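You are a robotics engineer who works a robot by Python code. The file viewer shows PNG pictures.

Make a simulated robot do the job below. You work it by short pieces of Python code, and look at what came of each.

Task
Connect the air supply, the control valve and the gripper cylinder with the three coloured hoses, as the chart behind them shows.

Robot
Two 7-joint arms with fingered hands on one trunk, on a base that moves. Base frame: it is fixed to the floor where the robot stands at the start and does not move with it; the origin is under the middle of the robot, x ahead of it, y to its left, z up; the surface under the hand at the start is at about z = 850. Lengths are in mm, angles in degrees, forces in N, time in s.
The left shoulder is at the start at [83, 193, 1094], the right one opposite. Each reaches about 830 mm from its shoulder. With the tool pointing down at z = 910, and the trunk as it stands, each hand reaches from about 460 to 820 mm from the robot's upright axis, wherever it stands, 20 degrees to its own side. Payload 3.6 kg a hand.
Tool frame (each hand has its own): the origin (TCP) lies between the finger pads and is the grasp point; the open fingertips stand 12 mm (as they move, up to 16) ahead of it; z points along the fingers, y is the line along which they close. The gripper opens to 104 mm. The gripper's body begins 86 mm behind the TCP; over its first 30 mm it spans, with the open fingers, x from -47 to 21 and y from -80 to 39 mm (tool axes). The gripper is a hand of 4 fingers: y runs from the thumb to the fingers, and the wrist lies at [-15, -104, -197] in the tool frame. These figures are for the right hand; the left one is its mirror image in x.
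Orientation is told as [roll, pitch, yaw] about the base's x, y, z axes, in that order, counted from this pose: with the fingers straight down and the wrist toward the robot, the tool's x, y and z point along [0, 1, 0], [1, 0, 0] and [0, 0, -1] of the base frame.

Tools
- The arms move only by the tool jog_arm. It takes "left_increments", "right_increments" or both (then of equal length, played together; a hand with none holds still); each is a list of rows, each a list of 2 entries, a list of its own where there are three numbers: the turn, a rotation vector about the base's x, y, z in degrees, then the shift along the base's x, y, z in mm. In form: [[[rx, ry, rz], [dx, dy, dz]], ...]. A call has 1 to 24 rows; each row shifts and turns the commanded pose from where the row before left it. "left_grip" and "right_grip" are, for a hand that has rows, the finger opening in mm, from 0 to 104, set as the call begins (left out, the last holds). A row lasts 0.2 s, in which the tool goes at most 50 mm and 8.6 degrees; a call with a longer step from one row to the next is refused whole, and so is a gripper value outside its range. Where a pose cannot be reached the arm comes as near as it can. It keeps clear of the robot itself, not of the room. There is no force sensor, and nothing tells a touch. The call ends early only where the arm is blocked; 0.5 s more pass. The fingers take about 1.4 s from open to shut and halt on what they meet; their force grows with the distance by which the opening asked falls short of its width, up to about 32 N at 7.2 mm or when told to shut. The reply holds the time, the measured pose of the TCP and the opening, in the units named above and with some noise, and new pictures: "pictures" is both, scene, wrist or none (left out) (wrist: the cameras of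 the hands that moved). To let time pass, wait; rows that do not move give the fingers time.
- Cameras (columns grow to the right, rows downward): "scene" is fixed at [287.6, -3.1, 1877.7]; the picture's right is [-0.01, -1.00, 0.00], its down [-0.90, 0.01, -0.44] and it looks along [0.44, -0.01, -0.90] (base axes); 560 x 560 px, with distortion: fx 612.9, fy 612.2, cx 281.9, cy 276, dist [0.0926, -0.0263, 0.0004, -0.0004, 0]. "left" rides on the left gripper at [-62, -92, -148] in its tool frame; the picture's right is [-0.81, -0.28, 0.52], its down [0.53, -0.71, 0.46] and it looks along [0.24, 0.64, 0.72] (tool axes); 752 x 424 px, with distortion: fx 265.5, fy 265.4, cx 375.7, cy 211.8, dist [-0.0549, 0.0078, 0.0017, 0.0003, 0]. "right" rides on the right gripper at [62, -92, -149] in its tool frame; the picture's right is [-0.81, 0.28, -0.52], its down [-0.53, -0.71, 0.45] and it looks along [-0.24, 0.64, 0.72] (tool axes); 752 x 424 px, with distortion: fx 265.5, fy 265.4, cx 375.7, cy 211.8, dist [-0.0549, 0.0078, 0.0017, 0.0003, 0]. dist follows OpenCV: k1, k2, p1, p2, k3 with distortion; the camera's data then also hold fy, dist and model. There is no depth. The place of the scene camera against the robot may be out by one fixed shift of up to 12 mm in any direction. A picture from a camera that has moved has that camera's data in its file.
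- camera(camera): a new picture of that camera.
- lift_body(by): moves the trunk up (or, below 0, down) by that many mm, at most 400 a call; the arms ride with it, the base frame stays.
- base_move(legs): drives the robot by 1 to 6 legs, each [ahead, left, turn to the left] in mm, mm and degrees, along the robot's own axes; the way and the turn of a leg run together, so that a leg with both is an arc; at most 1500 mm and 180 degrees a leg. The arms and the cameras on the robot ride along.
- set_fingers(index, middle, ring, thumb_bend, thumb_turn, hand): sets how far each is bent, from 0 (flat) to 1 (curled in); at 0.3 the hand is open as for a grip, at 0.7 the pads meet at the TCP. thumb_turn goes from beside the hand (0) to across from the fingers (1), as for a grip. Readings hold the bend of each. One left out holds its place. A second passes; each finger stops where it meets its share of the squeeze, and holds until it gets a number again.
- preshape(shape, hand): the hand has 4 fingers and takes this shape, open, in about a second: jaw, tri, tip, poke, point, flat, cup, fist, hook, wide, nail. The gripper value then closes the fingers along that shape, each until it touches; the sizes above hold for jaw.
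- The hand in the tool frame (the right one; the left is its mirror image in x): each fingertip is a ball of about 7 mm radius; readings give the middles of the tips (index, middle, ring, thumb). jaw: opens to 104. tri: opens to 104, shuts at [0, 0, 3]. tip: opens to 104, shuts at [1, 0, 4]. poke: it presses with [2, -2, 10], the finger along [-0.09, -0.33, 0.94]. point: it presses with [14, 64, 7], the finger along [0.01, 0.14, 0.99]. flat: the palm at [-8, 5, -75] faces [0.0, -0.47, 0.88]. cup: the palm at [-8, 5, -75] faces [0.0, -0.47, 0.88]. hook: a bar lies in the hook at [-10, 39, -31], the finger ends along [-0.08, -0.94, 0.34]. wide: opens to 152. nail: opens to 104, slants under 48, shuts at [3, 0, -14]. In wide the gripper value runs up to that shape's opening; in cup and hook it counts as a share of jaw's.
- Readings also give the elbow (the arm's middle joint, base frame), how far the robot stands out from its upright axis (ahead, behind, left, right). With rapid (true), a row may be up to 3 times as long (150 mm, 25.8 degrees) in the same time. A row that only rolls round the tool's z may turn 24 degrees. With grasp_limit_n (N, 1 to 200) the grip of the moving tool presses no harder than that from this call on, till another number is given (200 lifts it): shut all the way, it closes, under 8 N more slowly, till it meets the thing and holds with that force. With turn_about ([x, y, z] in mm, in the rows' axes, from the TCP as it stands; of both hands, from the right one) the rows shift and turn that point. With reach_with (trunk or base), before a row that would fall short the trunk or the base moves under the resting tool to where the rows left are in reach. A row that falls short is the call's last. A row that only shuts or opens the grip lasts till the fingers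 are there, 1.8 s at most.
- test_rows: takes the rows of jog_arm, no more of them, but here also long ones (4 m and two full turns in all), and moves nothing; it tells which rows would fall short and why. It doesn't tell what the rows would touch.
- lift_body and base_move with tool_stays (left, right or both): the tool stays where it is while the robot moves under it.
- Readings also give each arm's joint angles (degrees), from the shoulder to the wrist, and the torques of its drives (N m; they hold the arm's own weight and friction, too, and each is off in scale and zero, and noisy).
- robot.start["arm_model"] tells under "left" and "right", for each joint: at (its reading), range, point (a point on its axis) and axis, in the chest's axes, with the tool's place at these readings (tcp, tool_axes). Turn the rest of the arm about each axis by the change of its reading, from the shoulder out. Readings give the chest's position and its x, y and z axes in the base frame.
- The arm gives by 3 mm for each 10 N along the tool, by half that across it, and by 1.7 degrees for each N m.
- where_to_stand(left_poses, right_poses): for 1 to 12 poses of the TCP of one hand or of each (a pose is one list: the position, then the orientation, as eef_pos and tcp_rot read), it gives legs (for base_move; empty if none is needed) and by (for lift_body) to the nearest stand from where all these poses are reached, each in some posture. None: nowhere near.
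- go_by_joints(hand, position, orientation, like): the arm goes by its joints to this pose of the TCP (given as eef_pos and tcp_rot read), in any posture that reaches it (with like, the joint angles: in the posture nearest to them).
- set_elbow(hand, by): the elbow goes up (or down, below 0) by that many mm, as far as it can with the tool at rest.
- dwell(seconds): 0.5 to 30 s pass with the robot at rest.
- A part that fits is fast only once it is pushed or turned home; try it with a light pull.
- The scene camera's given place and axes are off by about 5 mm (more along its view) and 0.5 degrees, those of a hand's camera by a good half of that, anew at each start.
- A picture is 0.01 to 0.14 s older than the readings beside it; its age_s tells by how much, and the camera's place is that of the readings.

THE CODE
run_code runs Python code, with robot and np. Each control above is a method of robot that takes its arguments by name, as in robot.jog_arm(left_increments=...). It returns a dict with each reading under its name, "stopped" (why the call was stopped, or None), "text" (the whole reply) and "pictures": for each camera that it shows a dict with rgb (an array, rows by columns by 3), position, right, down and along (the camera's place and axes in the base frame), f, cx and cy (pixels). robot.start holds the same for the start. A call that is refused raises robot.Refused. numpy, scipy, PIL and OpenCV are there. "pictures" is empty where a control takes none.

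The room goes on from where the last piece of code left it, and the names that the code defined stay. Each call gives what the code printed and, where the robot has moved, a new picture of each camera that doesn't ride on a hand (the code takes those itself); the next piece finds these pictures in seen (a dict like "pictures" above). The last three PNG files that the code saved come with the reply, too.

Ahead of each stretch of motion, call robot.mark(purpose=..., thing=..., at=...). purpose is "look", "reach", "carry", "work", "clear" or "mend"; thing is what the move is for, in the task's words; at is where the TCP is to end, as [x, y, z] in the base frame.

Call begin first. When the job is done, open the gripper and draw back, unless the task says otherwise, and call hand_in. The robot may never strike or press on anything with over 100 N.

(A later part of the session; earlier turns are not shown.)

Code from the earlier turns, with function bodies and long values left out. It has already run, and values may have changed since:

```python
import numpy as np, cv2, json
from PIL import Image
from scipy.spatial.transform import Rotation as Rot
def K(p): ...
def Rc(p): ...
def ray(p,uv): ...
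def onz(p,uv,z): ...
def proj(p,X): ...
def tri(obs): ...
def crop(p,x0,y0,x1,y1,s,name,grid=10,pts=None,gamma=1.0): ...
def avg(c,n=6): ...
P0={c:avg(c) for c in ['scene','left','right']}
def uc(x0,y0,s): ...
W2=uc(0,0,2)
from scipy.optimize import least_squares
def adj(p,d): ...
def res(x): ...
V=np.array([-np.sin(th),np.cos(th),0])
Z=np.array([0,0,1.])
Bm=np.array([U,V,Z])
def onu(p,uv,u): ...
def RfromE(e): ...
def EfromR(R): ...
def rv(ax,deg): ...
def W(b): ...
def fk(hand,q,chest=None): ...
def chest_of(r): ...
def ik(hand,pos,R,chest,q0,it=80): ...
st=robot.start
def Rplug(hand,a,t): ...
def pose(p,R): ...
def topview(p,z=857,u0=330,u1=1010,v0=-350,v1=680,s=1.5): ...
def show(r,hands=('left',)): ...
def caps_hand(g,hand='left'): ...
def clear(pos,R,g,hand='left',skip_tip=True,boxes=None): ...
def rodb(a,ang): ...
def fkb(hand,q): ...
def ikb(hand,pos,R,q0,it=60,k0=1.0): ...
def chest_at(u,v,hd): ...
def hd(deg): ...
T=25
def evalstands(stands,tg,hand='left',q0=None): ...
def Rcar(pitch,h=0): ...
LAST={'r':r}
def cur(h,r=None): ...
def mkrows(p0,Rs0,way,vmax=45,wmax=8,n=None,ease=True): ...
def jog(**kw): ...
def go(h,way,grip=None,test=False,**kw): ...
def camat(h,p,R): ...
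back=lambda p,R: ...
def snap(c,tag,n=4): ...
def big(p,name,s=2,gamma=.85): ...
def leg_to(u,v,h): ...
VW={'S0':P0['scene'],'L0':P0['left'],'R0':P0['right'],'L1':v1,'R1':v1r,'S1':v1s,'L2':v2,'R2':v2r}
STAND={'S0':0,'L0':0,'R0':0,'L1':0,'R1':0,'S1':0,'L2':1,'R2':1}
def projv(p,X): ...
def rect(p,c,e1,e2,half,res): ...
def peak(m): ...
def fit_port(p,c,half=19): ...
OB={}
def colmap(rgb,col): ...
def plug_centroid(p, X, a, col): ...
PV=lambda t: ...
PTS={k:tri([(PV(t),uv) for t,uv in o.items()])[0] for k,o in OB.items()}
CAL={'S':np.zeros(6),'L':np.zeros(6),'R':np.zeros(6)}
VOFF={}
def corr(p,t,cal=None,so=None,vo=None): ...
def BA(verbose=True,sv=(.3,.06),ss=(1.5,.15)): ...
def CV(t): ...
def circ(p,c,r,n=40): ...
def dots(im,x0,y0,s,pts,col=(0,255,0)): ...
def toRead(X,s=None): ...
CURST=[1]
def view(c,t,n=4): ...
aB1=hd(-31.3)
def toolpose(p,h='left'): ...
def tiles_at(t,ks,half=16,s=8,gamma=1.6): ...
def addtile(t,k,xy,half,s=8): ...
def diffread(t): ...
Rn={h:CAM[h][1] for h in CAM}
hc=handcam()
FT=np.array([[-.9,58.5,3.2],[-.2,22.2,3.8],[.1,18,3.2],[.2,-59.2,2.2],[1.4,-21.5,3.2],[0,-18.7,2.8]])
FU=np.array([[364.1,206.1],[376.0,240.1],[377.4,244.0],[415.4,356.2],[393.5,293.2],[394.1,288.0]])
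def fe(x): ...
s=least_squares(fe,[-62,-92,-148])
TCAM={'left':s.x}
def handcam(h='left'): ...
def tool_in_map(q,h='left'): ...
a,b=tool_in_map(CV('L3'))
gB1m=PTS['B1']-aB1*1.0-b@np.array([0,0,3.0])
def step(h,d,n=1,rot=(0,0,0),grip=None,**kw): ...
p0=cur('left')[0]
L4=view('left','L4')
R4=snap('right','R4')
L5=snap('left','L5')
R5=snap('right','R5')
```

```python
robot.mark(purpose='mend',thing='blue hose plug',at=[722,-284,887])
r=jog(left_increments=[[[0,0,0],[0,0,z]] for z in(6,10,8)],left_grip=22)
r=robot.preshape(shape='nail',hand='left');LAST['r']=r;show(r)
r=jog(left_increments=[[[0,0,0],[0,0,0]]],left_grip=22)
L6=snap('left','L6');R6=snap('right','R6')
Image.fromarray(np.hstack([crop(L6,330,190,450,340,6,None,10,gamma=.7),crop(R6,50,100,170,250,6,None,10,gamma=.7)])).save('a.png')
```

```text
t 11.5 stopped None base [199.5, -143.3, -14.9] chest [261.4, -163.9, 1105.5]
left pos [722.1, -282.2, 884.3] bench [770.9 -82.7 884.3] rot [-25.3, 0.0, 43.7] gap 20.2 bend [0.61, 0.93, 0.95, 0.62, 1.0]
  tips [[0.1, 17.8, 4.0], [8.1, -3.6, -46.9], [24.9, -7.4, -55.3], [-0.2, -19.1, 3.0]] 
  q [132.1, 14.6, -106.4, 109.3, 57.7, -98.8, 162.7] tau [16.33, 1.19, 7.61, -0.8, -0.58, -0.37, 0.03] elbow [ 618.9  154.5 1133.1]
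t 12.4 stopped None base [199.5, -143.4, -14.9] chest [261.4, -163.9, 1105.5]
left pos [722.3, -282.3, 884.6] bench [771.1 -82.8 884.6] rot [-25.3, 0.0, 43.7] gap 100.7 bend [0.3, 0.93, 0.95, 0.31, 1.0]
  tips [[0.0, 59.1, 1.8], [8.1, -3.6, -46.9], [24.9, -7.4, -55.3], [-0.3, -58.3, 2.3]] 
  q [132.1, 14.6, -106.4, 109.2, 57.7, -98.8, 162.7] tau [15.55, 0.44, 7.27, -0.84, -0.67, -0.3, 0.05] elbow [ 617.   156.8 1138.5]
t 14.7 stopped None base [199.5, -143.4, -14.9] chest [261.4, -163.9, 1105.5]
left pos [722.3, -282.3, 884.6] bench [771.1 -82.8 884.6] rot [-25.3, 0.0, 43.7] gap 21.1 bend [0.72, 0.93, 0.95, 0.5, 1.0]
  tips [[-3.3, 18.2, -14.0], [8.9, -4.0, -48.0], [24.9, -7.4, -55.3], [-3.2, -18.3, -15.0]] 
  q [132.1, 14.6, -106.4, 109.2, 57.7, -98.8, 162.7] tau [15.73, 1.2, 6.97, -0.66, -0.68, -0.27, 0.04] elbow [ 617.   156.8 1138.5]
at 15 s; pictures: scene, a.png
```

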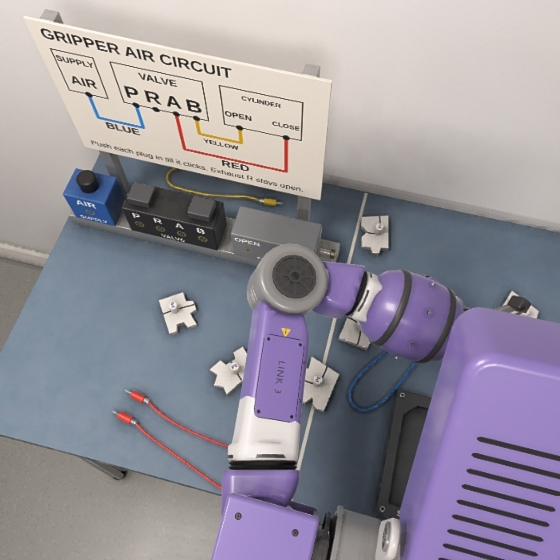

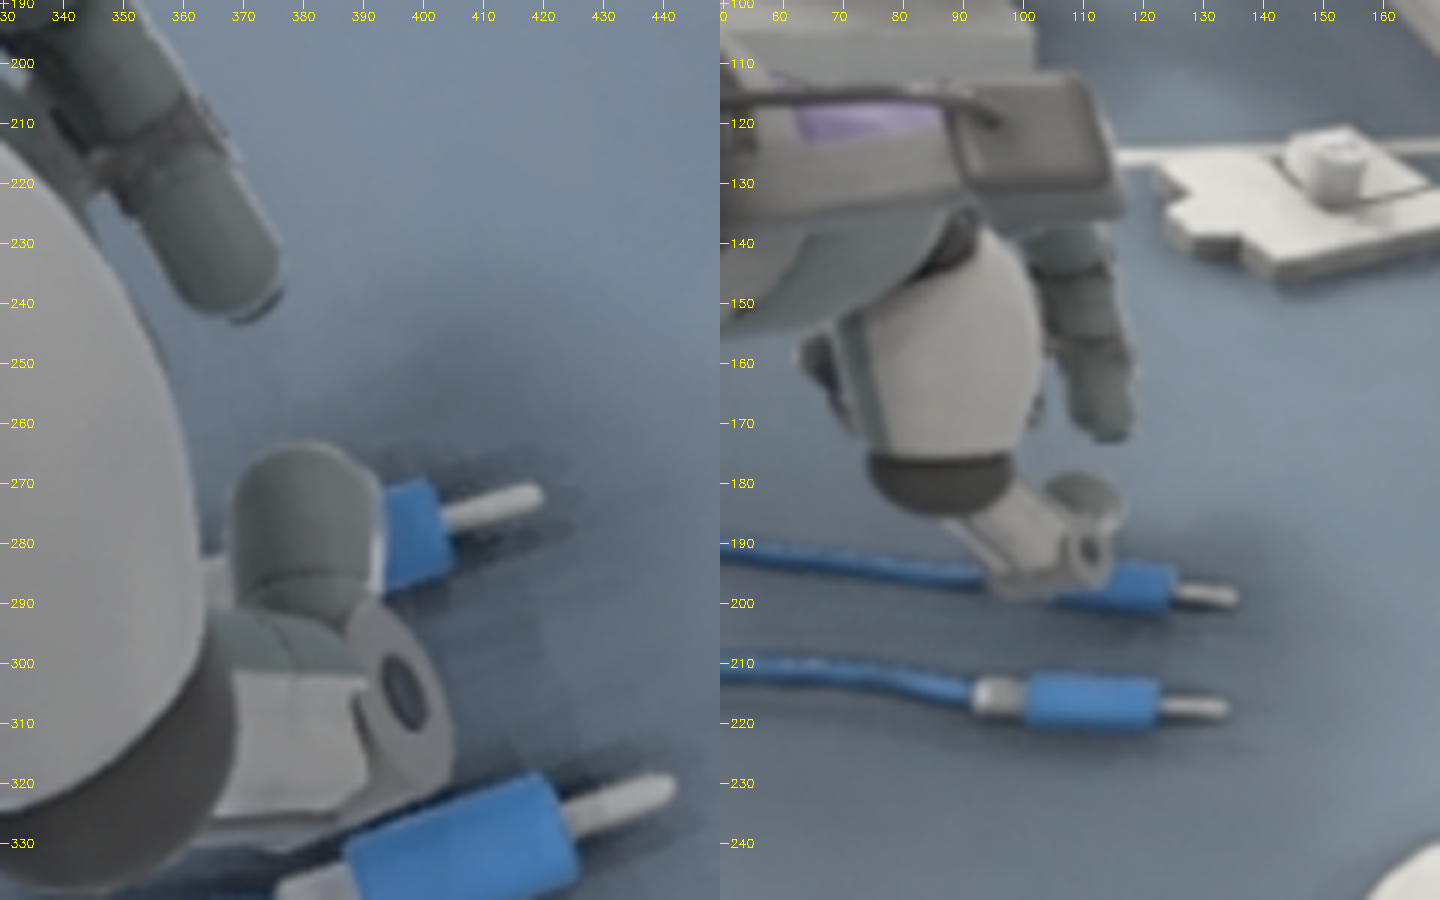

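```python
def resect(p,obs,h='left',sv=3.,sr=.05):
    # camera pose in the map: turn from the readings, place from the landmarks
    t='L' if h=='left' else 'R';STAND.setdefault(t+'x',CURST[0]);STAND[t+'x']=CURST[0]
    X=np.array([PTS[k] if isinstance(k,str) else k for k,_ in obs]);uv=np.array([u for _,u in obs])
    f=lambda x:np.r_[((projv(corr(p,t+'x',vo=x),X)-uv)/.2).ravel(),x[:3]/sv,x[3:]/sr]
    s=least_squares(f,np.zeros(6));q=corr(p,t+'x',vo=s.x);STAND.pop(t+'x')
    q['sd']=np.sqrt(np.diag(np.linalg.inv(s.jac.T@s.jac)))[:3];q['err']=projv(q,X)-uv;q['vo']=s.x;return q
def nominal(p,h='left'):
    t='L' if h=='left' else 'R';STAND[t+'x']=CURST[0];q=corr(p,t+'x',vo=np.zeros(6));STAND.pop(t+'x');return q
qL=nominal(L6);qL=resect(L6,[('B2',plug_centroid(qL,PTS['B2'],hd(-30),'blue')[0])],sv=1.);qR=dict(CV('R2'),rgb=R6['rgb'])
print(qL['vo'],plug_centroid(qR,PTS['B2'],hd(-30),'blue')[0],projv(qR,PTS['B2']))
a,b=tool_in_map(qL);print(a)
CL=uc(330,190,6);CR=uc(50-120,100,6)
for n,(l,r_) in dict(screw=((405,690),(1090,552)),pintip=((541,494),(1238,597)),inail=((262,312),(1115,437))).items():
    X,e=tri([(qL,np.array(CL(*l))),(qR,np.array(CR(*r_)))]);print(n,'tool',b.T@(X-a),'bench',Bm@X,e)
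Image.fromarray(np.hstack([crop(L6,345,215,415,325,10,None,10,gamma=.55),crop(R6,75,130,145,240,10,None,10,gamma=.55)])).save('a.png')
```

```text
[-1.   0.5 -0.2  0.   0.   0. ] [111.9 216.3] [112.2 215.9]
[ 721.6 -284.9  884.8]
screw tool [ -8.3 -38.8 -21. ] bench [ 749.9 -117.9  907.3] [array([-0.4,  0.2]), array([ 0.2, -0. ])]
pintip tool [-12.5  -0.6  37.6] bench [ 794.2 -100.1  856.1] [array([ 0.2, -0.2]), array([-0.2,  0. ])]
inail tool [ -3.9  11.1 -11.6] bench [775.7 -75.2 897. ] [array([ 0.3, -0.2]), array([-0.2,  0. ])]
at 15 s; pictures: a.png
```

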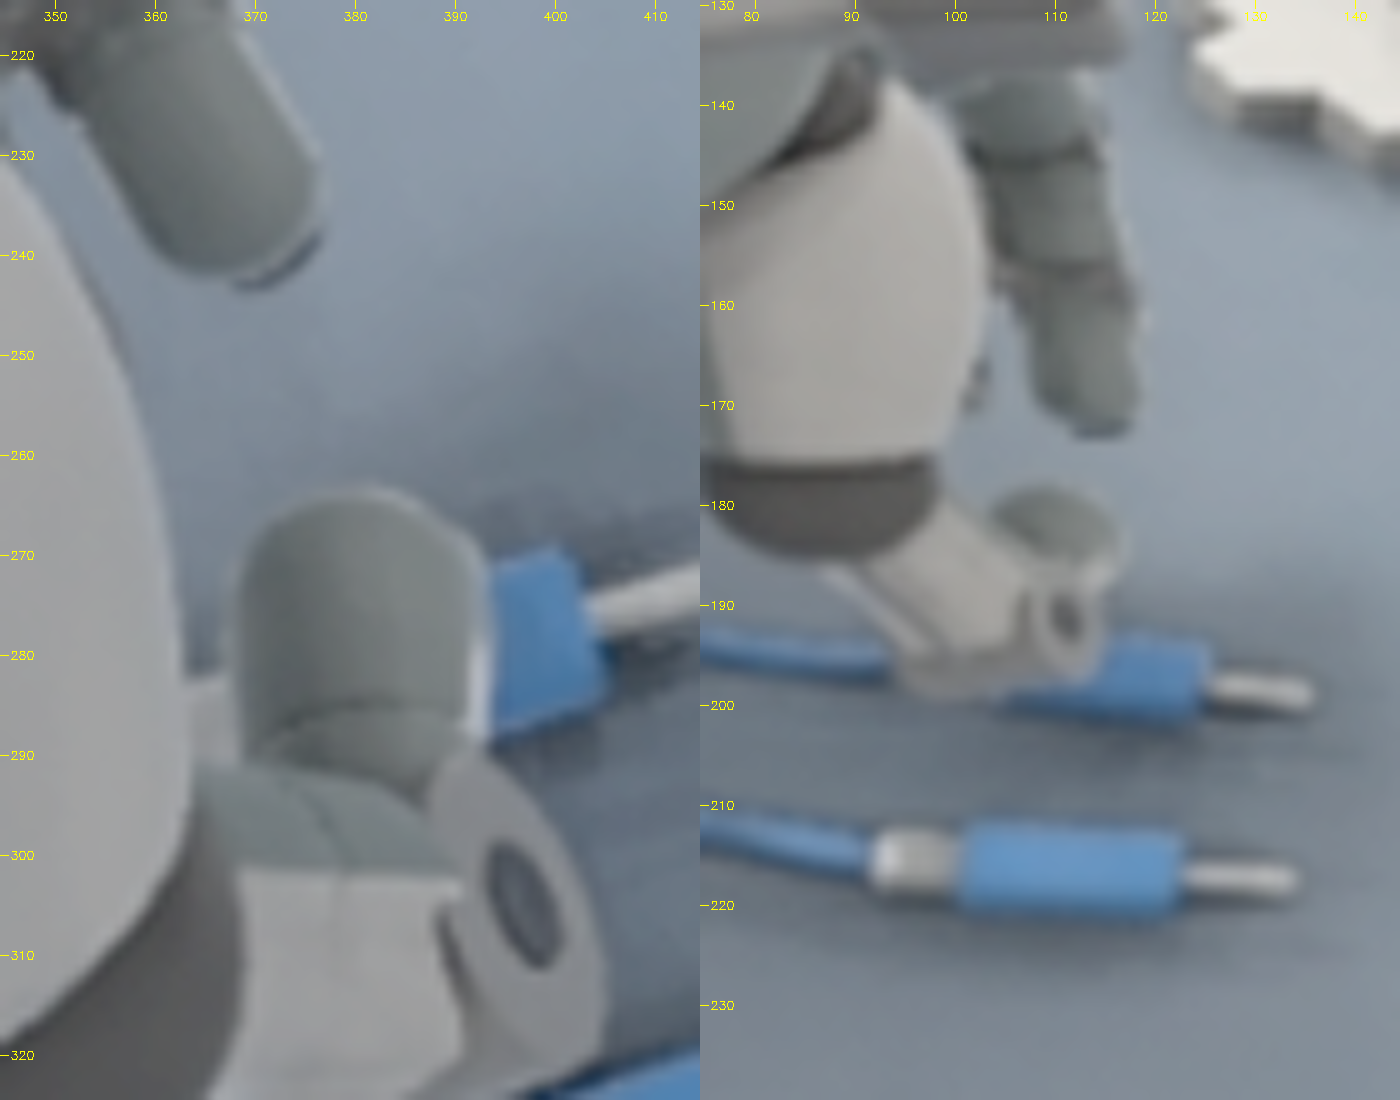

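```python
NP=np.array([-3.2,0,-14.5])
aB2=hd(-30.7);RB2=Rplug('left',aB2,T)
off=cur('left')[0]-a   # reading minus map, here
g=PTS['B2']-aB2*1.0+Z*0.8-RB2@NP+off;print(g,Bm@g)
robot.mark(purpose='reach',thing='blue hose plug',at=[float(x) for x in g])
r=go('left',[(g+Z*24,RB2),(g+Z*8,RB2),(g,RB2)],vmax=12)
L7=snap('left','L7');R7=snap('right','R7')
def pair(Lp,Rp,lb=(335,195,445,315),rb=(60,140,170,260),s=7,name='a.png',gamma=.65):
    A=crop(Lp,*lb,s,None,10,gamma=gamma);B=crop(Rp,*rb,s,None,10,gamma=gamma);h=max(len(A),len(B));pad=lambda x:np.pad(x,((0,h-len(x)),(0,0),(0,0)))
    Image.fromarray(np.hstack([pad(A),pad(B)])).save(name)
pair(L7,R7)
```

```text
[ 696.2 -313.1  843.9] [ 753.9 -119.3  843.9]
t 16.7 stopped None base [199.5, -143.4, -14.9] chest [261.2, -163.6, 1107.1]
left pos [695.9, -314.9, 848.6] bench [ 754.2 -121.2  848.6] rot [-24.8, -0.7, 43.8] gap 22.3 bend [0.72, 0.93, 0.95, 0.5, 1.0]
  tips [[-2.7, 17.3, -15.7], [8.9, -4.0, -48.0], [24.9, -7.4, -55.3], [-2.5, -19.5, -15.2]] 
  q [127.8, 6.4, -108.9, 105.0, 56.2, -99.8, 167.9] tau [10.62, 2.38, 4.04, -0.51, 0.4, 0.41, 0.03] elbow [ 625.5  111.1 1113.9]
at 17 s; pictures: scene, a.png
```

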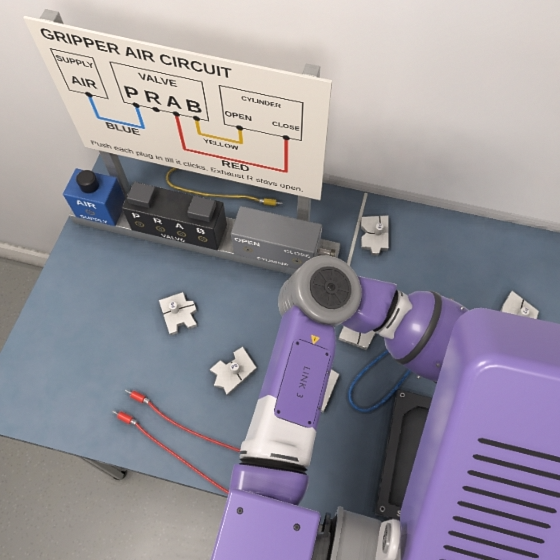

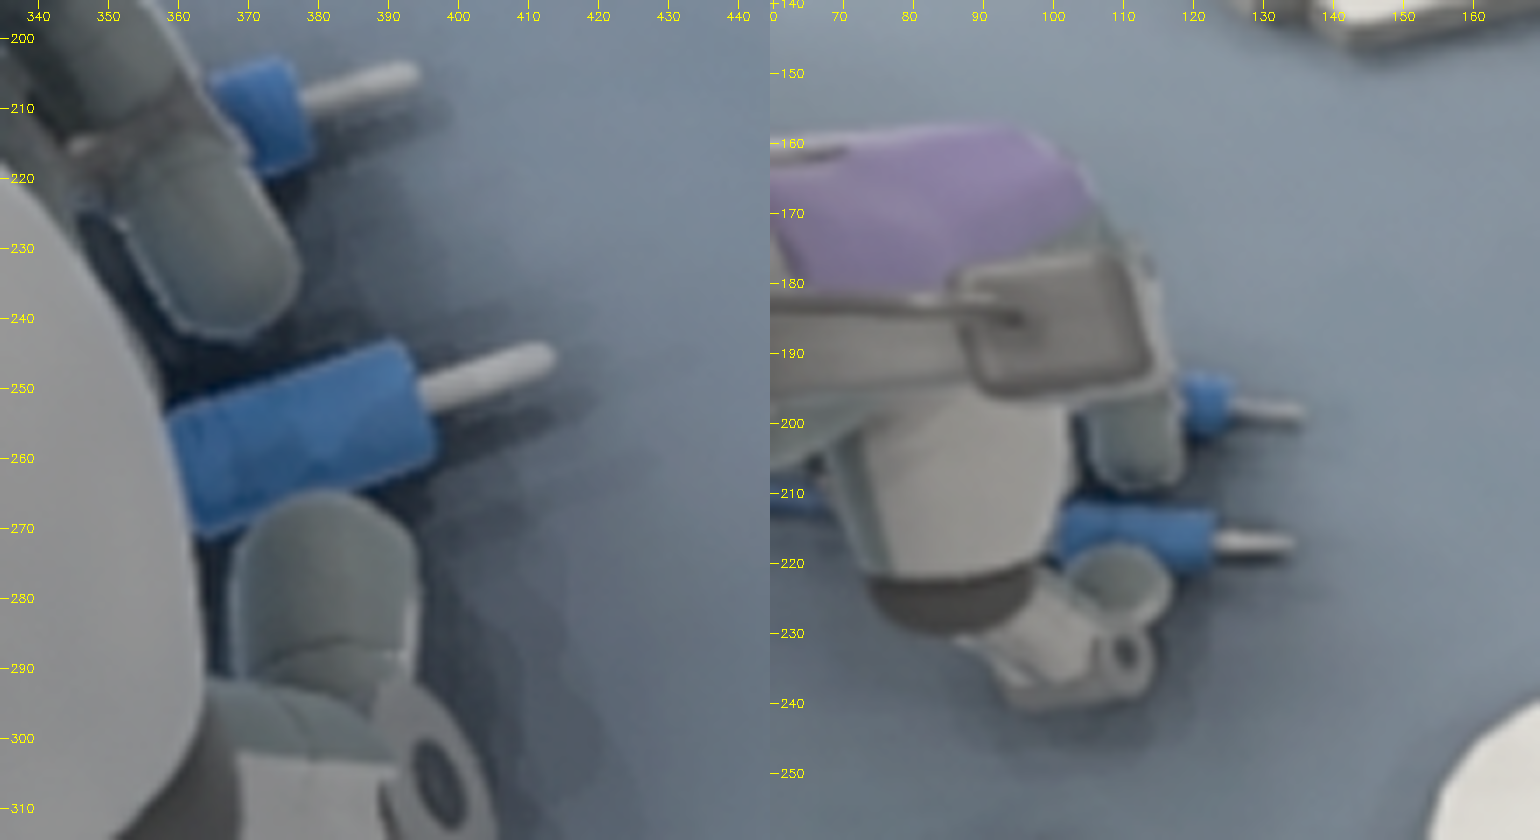

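```python
VW['L7']=L7;STAND['L7']=1
print(plug_centroid(CV('L7'),PTS['B2'],hd(-30),'blue'),projv(CV('L7'),PTS['B2']))
big(L7,'a.png')
Image.fromarray(tiles_at('L7',['kP2','kP4','kP7','Yf','kP3'],24,6)).save('b.png')
```

```text
(array([377.5, 256.7]), 0.945831298828125) [375.7 257.5]
at 17 s; pictures: a.png, b.png
```

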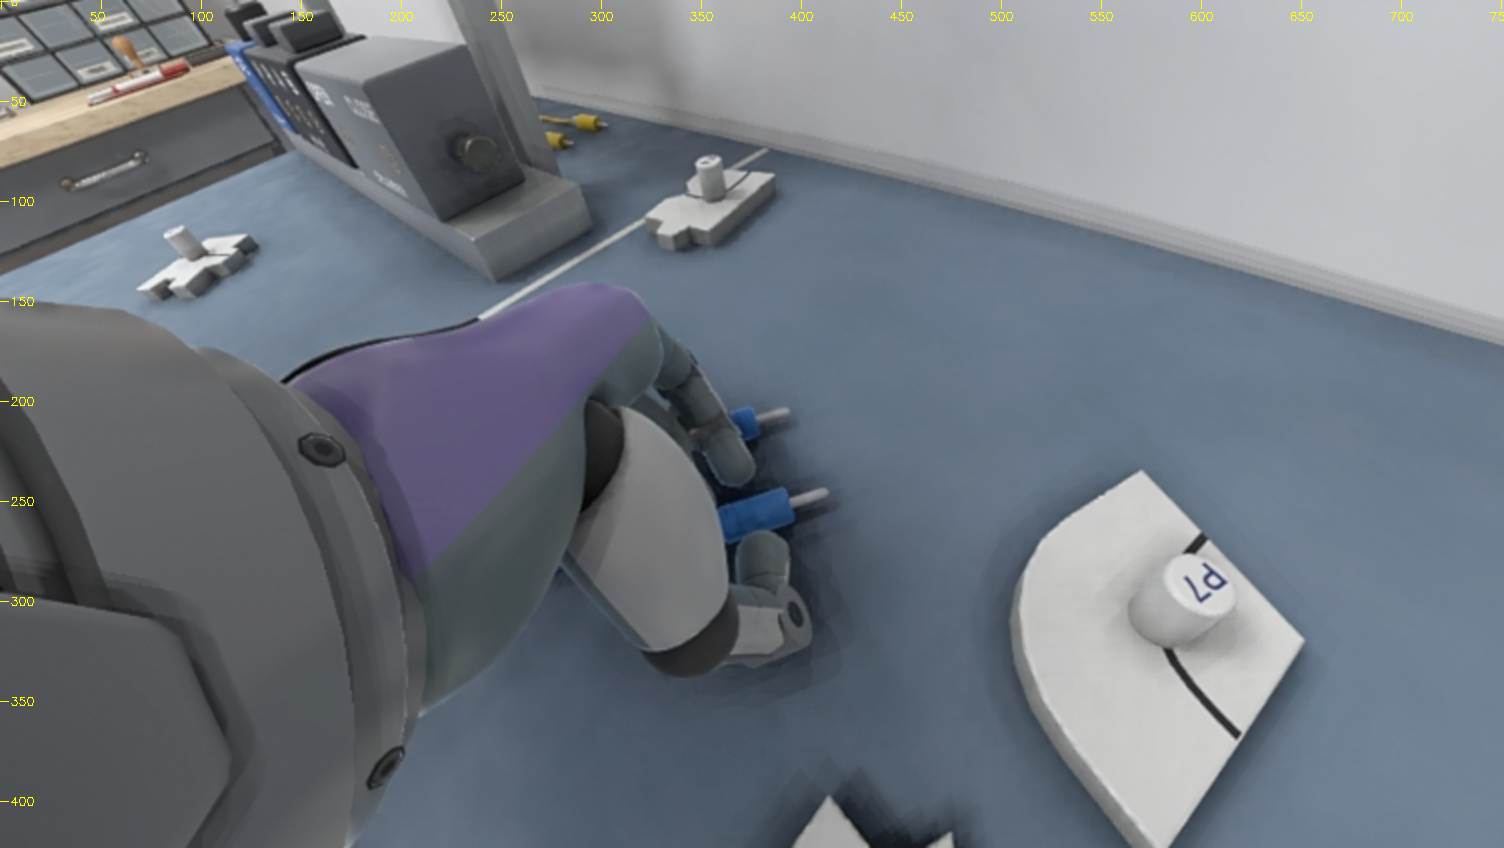

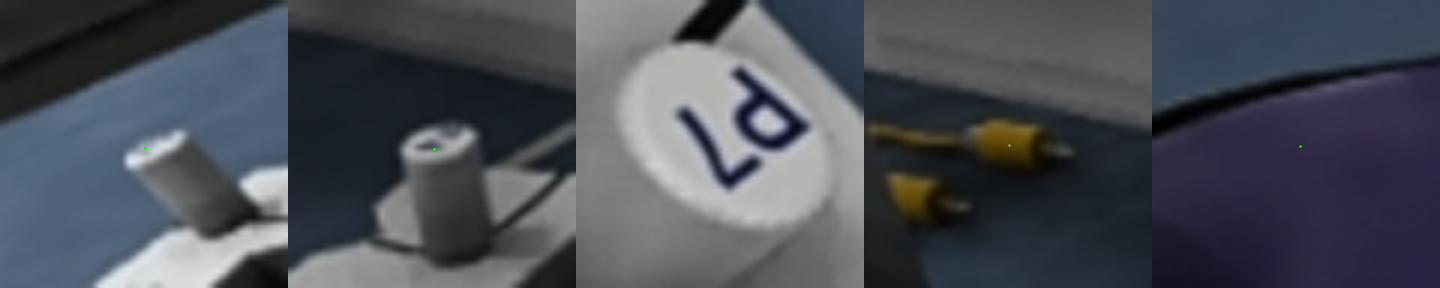

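```python
addtile('L7','kP2',(156,150),24,6);addtile('L7','kP4',(439,143),24,6);addtile('L7','kP7',(725,135),24,6)
OB['Yf']['L7']=plug_centroid(CV('L7'),PTS['Yf'],-V,'yellow')[0];OB['B2']['L7']=plug_centroid(CV('L7'),PTS['B2'],hd(-30),'blue')[0]
BA(verbose=False,sv=(2,.06),ss=(.1,.1));print(VOFF['L7'],[(k,projv(CV('L7'),PTS[k])-OB[k]['L7']) for k in OB if 'L7' in OB[k]])
a,b=tool_in_map(CV('L7'));print('tool',a,'B2 in tool',b.T@(PTS['B2']-a),'B2 z',PTS['B2'][2])
for tp in np.array(LAST['r']['left_fingertips']):print(Bm@(a+b@tp))
print('table pts',[Bm@tri([(CV('L7'),np.array(W2(*l))),(CV('L2'),np.array(W2(*m)))])[0] for l,m in[((766,150),(840,295))]])
```

```text
[-0.7  0.3  0.3  0.   0.1 -0. ] [('B2', array([-0.1, -0.2])), ('Yf', array([0.1, 0. ])), ('kP2', array([-0.1, -0.2])), ('kP4', array([-0. ,  0.6])), ('kP7', array([0. , 0.1]))]
tool [ 694.9 -316.1  849.2] B2 in tool [-1.5  1.3 -8.5] B2 z 857.4705081182059
[ 758.8 -105.8  864.7]
[ 727.  -111.9  888.9]
[ 710.2 -105.7  888.8]
[ 739.8 -137.3  863.8]
table pts [array([983.9,  85. , 850.4])]
at 17 s; pictures: none, as the robot has not moved
```

```python
pair(L7,R7,(345,260,415,345),(70,195,140,260),11,gamma=.55)
```

```text
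at 17 s; pictures: a.png
```

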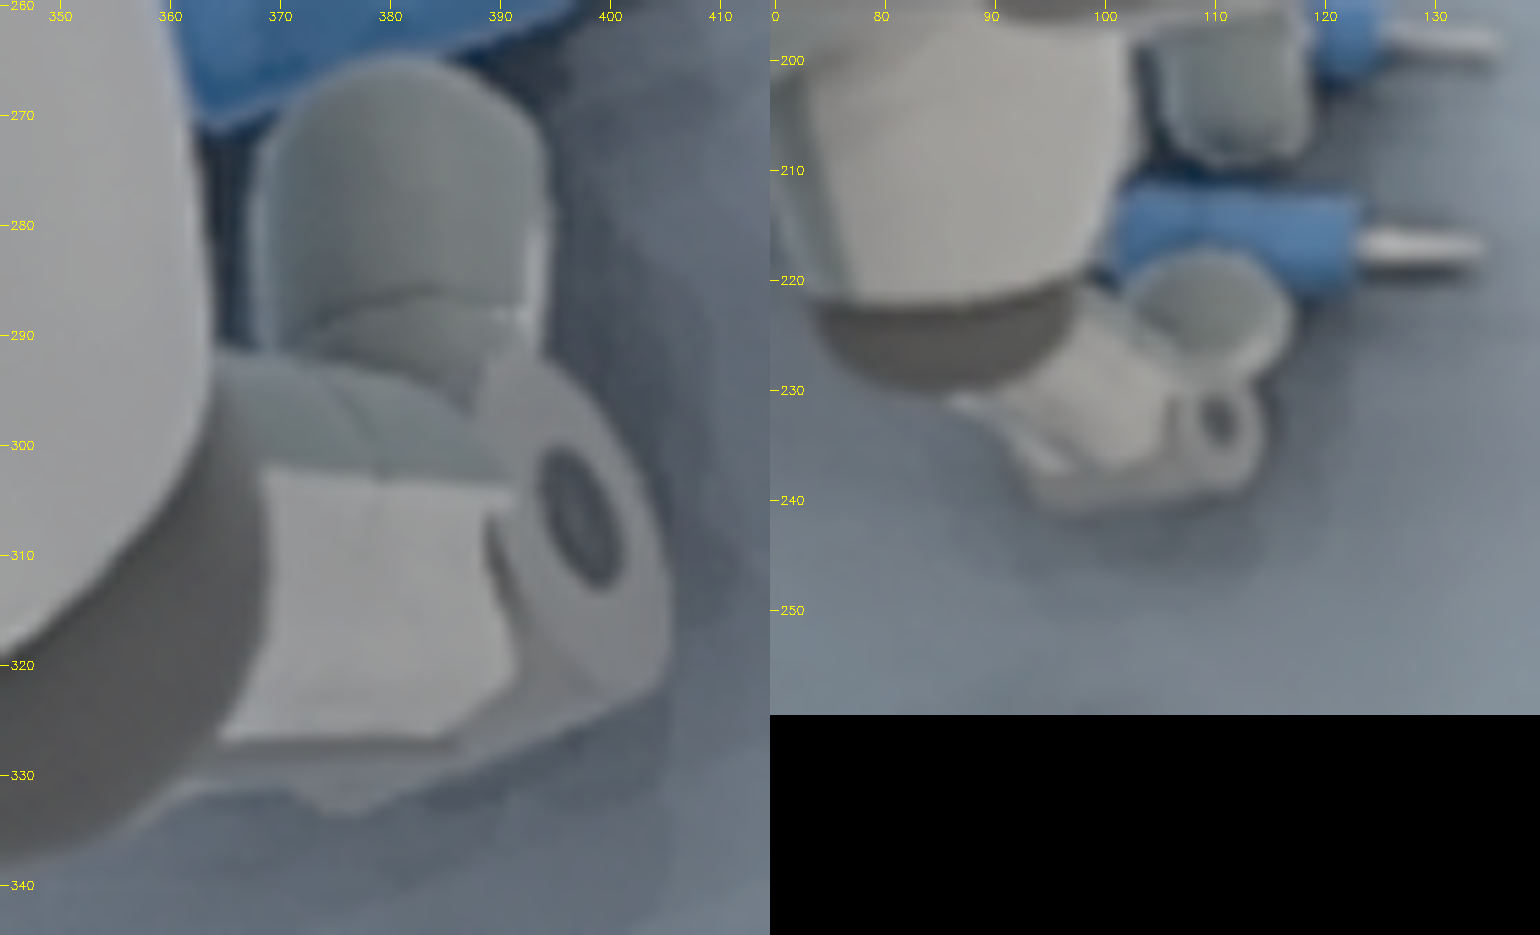

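```python
qR=resect(R7,[('B2',OB['B2']['R2']+(plug_centroid(dict(CV('R2'),rgb=R6['rgb']),PTS['B2'],hd(-30),'blue')[0]-OB['B2']['R2']))]+[(k,OB[k]['R2']+[-.2,.2]) for k in('kP4','kP7','kP1')],'right');print(qR['err'],qR['vo'])
qL=CV('L7')
for n,(l,r_) in dict(index=((367.1,233.4),(111.7,204)),thumb=((380.5,276.5),(109.5,223)),screw=((397.3,306.5),(110.2,232.8)),pin2=((413.5,245.3),(134.3,217)),pin1=((394.2,204.8),(135.8,198.5))).items():
    X,e=tri([(qL,np.array(l)),(qR,np.array(r_))]);print(n,'tool',b.T@(X-a),'bench',Bm@X,e)
im=crop(R7,85,190,140,245,14,None,10,gamma=.6)
for tp in np.array(LAST['r']['left_fingertips'])[[0,3]]:dots(im,85,190,14,circ(qR,a+b@tp,6.5))
im2=crop(L7,345,220,405,297,10,None,10,gamma=.55)
for tp in np.array(LAST['r']['left_fingertips'])[[0,3]]:dots(im2,345,220,10,circ(qL,a+b@tp,6.5))
Image.fromarray(np.hstack([im,im2])).save('a.png')
```

```text
[[ 0.  -0.1]
 [-0.1  0. ]
 [ 0.   0. ]
 [-0.   0. ]] [ 0.2  0.2  2.2  0.  -0.   0. ]
index tool [ -7.6   7.9 -26.7] bench [ 753.7 -113.9  876.7] [array([ 0.3, -0.4]), array([-0.3,  0.1])]
thumb tool [ -1.7 -15.4 -13.5] bench [ 742.  -133.8  861.9] [array([ 0.7, -0.4]), array([-0.4,  0.1])]
screw tool [ -8.3 -39.8 -21.1] bench [ 731.7 -156.2  871.3] [array([ 0.2, -0.1]), array([-0.1,  0. ])]
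pin2 tool [-25.1   0.8   1. ] bench [ 773.7 -134.   858.8] [array([ 0.4, -0.8]), array([-0.4,  0.3])]
pin1 tool [-23.2  43.7   5.5] bench [796.  -97.2 854.4] [array([-0. , -0.5]), array([-0.1,  0.2])]
at 17 s; pictures: a.png
```

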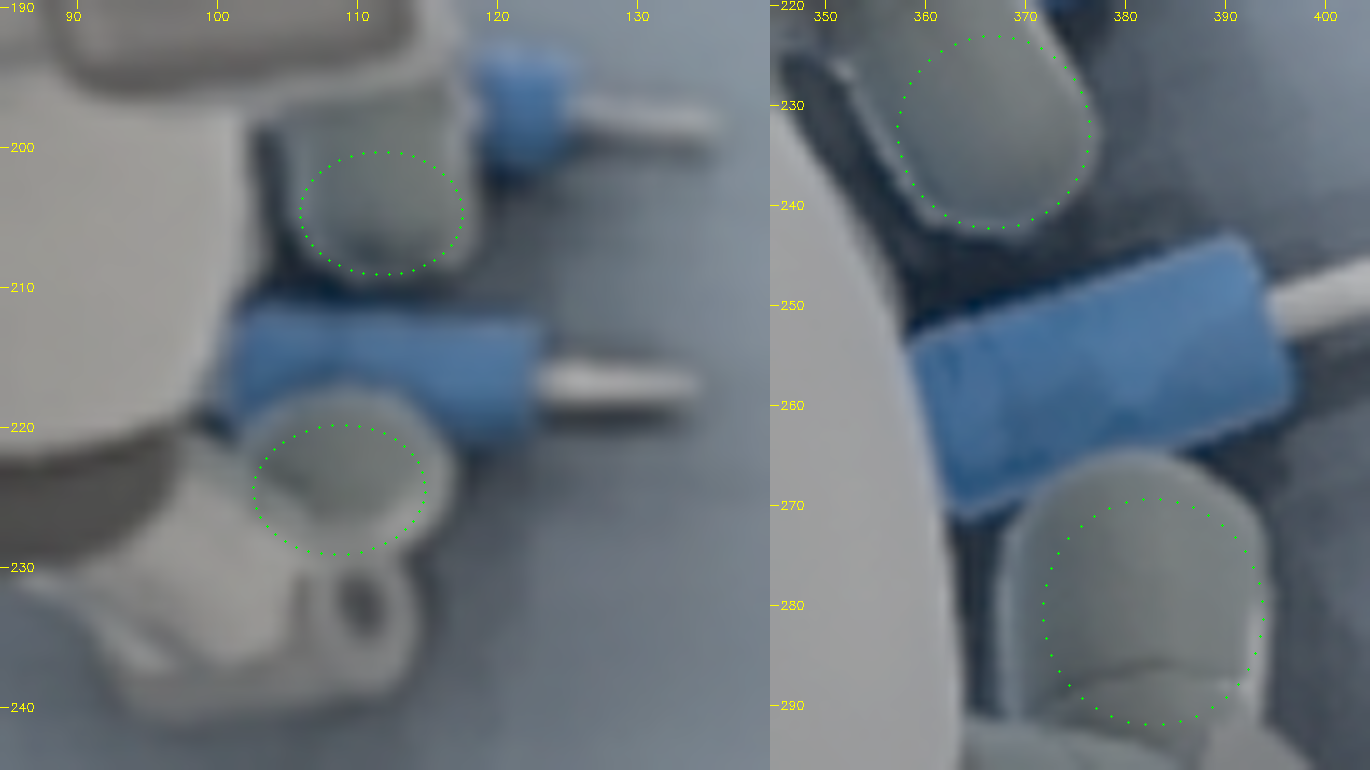

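```python
r=jog(left_increments=[[[0,0,0],[0,0,3.0]]]+[[[0,0,0],[0,0,0]]]*6,left_grip=0,grasp_limit_n=5)
L8=snap('left','L8');R8=snap('right','R8')
pair(L8,R8,(345,215,425,300),(85,185,145,245),10,gamma=.6)
```

```text
t 18.3 stopped None base [199.5, -143.4, -14.9] chest [261.4, -163.7, 1106.9]
left pos [696.4, -314.1, 847.3] bench [ 754.4 -120.3  847.3] rot [-24.7, 0.1, 43.8] gap 5.9 bend [0.75, 0.97, 0.99, 0.5, 1.0]
  tips [[-3.6, 9.3, -12.9], [7.5, -3.7, -53.8], [24.6, -6.6, -61.2], [-2.2, -13.2, -14.9]] 
  q [127.6, 6.9, -108.7, 105.2, 56.3, -99.3, 167.7] tau [15.44, 0.97, 6.85, -0.38, -0.62, -0.35, 0.04] elbow [ 623.6  111.9 1116.4]
at 18 s; pictures: scene, a.png
```

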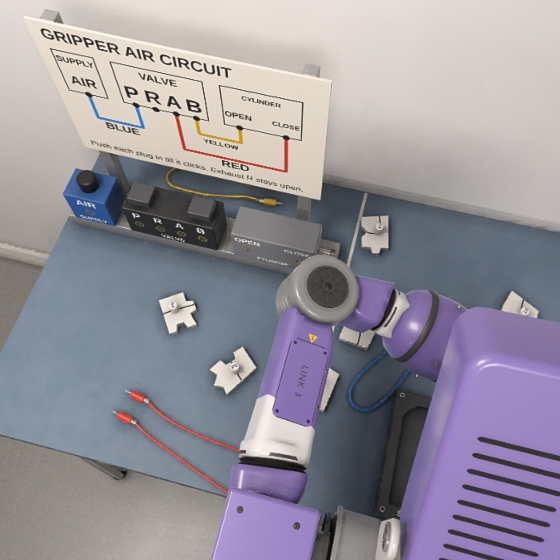

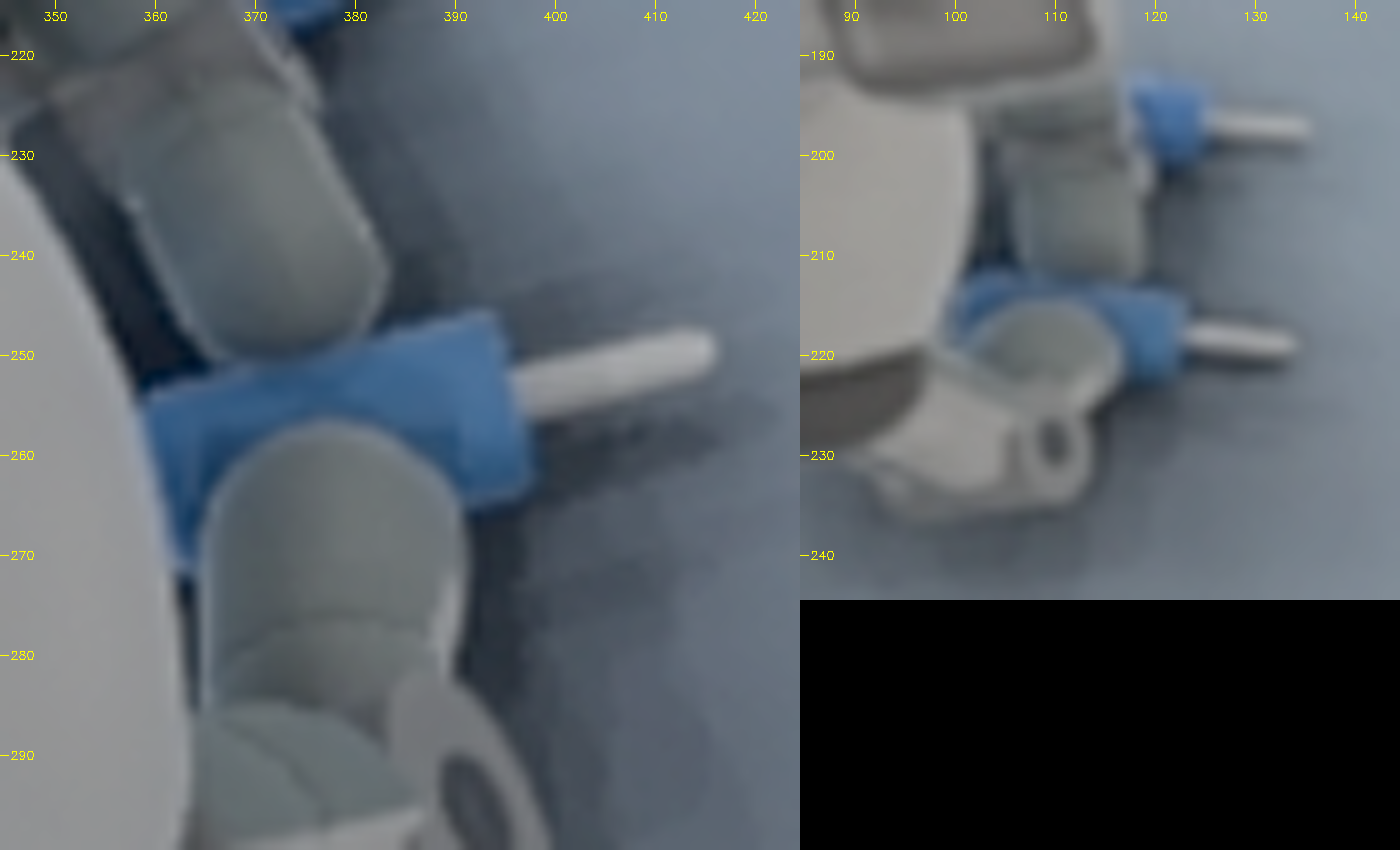

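```python
p,R=cur('left');ytool=R[:,1]
robot.mark(purpose='reach',thing='blue hose plug',at=[float(x) for x in p-Z*3.5])
r=jog(left_increments=[[[0,0,0],list(-ytool*1.5)],[[0,0,0],list(-ytool*1.0-Z*2)],[[0,0,0],[0,0,-2]]],left_grip=15)
L9=snap('left','L9');R9=snap('right','R9')
pair(L9,R9,(345,195,425,300),(85,185,145,245),9,gamma=.6)
```

```text
t 19.4 stopped None base [199.5, -143.4, -14.9] chest [261.3, -163.7, 1106.9]
left pos [694.3, -317.0, 843.6] bench [ 753.2 -123.6  843.6] rot [-24.8, -0.2, 43.8] gap 15.2 bend [0.73, 0.97, 0.99, 0.5, 1.0]
  tips [[-3.2, 12.2, -13.5], [9.1, -3.9, -52.8], [26.0, -7.0, -60.7], [-1.7, -17.1, -16.6]] 
  q [127.1, 6.5, -108.8, 105.0, 55.9, -99.4, 168.1] tau [14.77, 1.29, 6.45, -0.26, -0.34, -0.26, -0.01] elbow [ 624.7  112.3 1110.9]
at 21 s; pictures: scene, a.png
```

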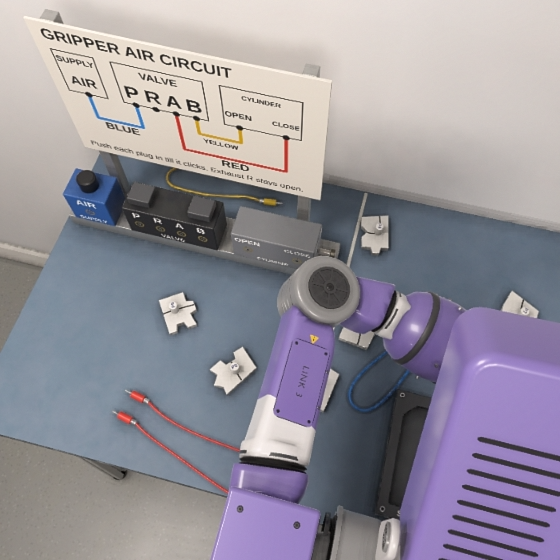

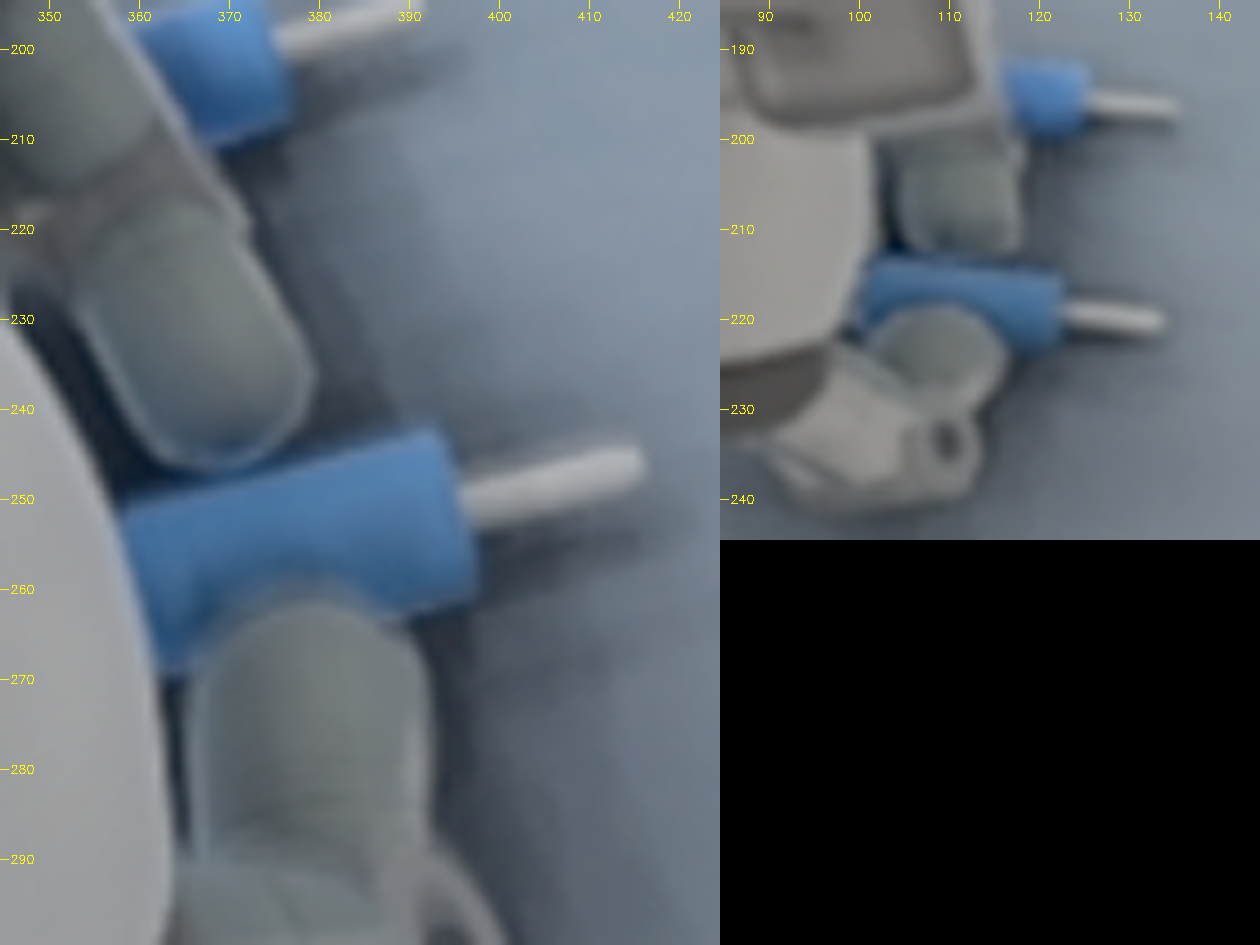

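```python
r=jog(left_increments=[[[0,0,0],[0,0,0]]],left_grip=0,grasp_limit_n=5)
L10=snap('left','L10',2)
robot.mark(purpose='carry',thing='blue hose plug',at=[float(x) for x in cur('left')[0]+Z*32])
r=jog(left_increments=[[[0,0,0],[0,0,8]]]*4)
L11=snap('left','L11',2);R11=snap('right','R11',2)
pair(L10,L11,(345,215,425,300),(345,215,425,300),9,gamma=.6)
crop(R11,60,150,160,250,9,'b.png',10,gamma=.6)
```

```text
t 22.1 stopped None base [199.5, -143.4, -14.9] chest [261.3, -163.6, 1106.9]
left pos [694.4, -316.7, 843.2] bench [ 753.2 -123.3  843.2] rot [-24.8, 0.0, 43.8] gap 8.0 bend [0.75, 0.96, 0.98, 0.5, 1.0]
  tips [[-4.5, 9.7, -14.3], [7.5, -3.8, -51.1], [24.5, -7.2, -59.3], [-3.2, -12.8, -16.6]] 
  q [127.1, 6.5, -108.9, 105.0, 55.9, -99.4, 168.1] tau [14.65, -0.05, 6.81, -0.58, -0.49, -0.26, 0.07] elbow [ 624.7  112.3 1110.9]
t 23.6 stopped None base [199.5, -143.3, -14.9] chest [262.2, -162.6, 1104.6]
left pos [694.7, -315.3, 875.8] bench [ 753.1 -121.9  875.8] rot [-24.7, 0.2, 43.9] gap 7.7 bend [0.75, 0.97, 0.99, 0.5, 1.0]
  tips [[-4.5, 9.7, -14.3], [8.9, -4.4, -53.5], [25.0, -6.2, -60.3], [-3.4, -12.8, -15.0]] 
  q [131.1, 7.3, -106.1, 106.4, 59.7, -101.0, 166.6] tau [15.08, 1.46, 6.79, -0.54, -0.71, -0.29, 0.06] elbow [ 623.3  117.6 1131.6]
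at 24 s; pictures: scene, a.png, b.png
```

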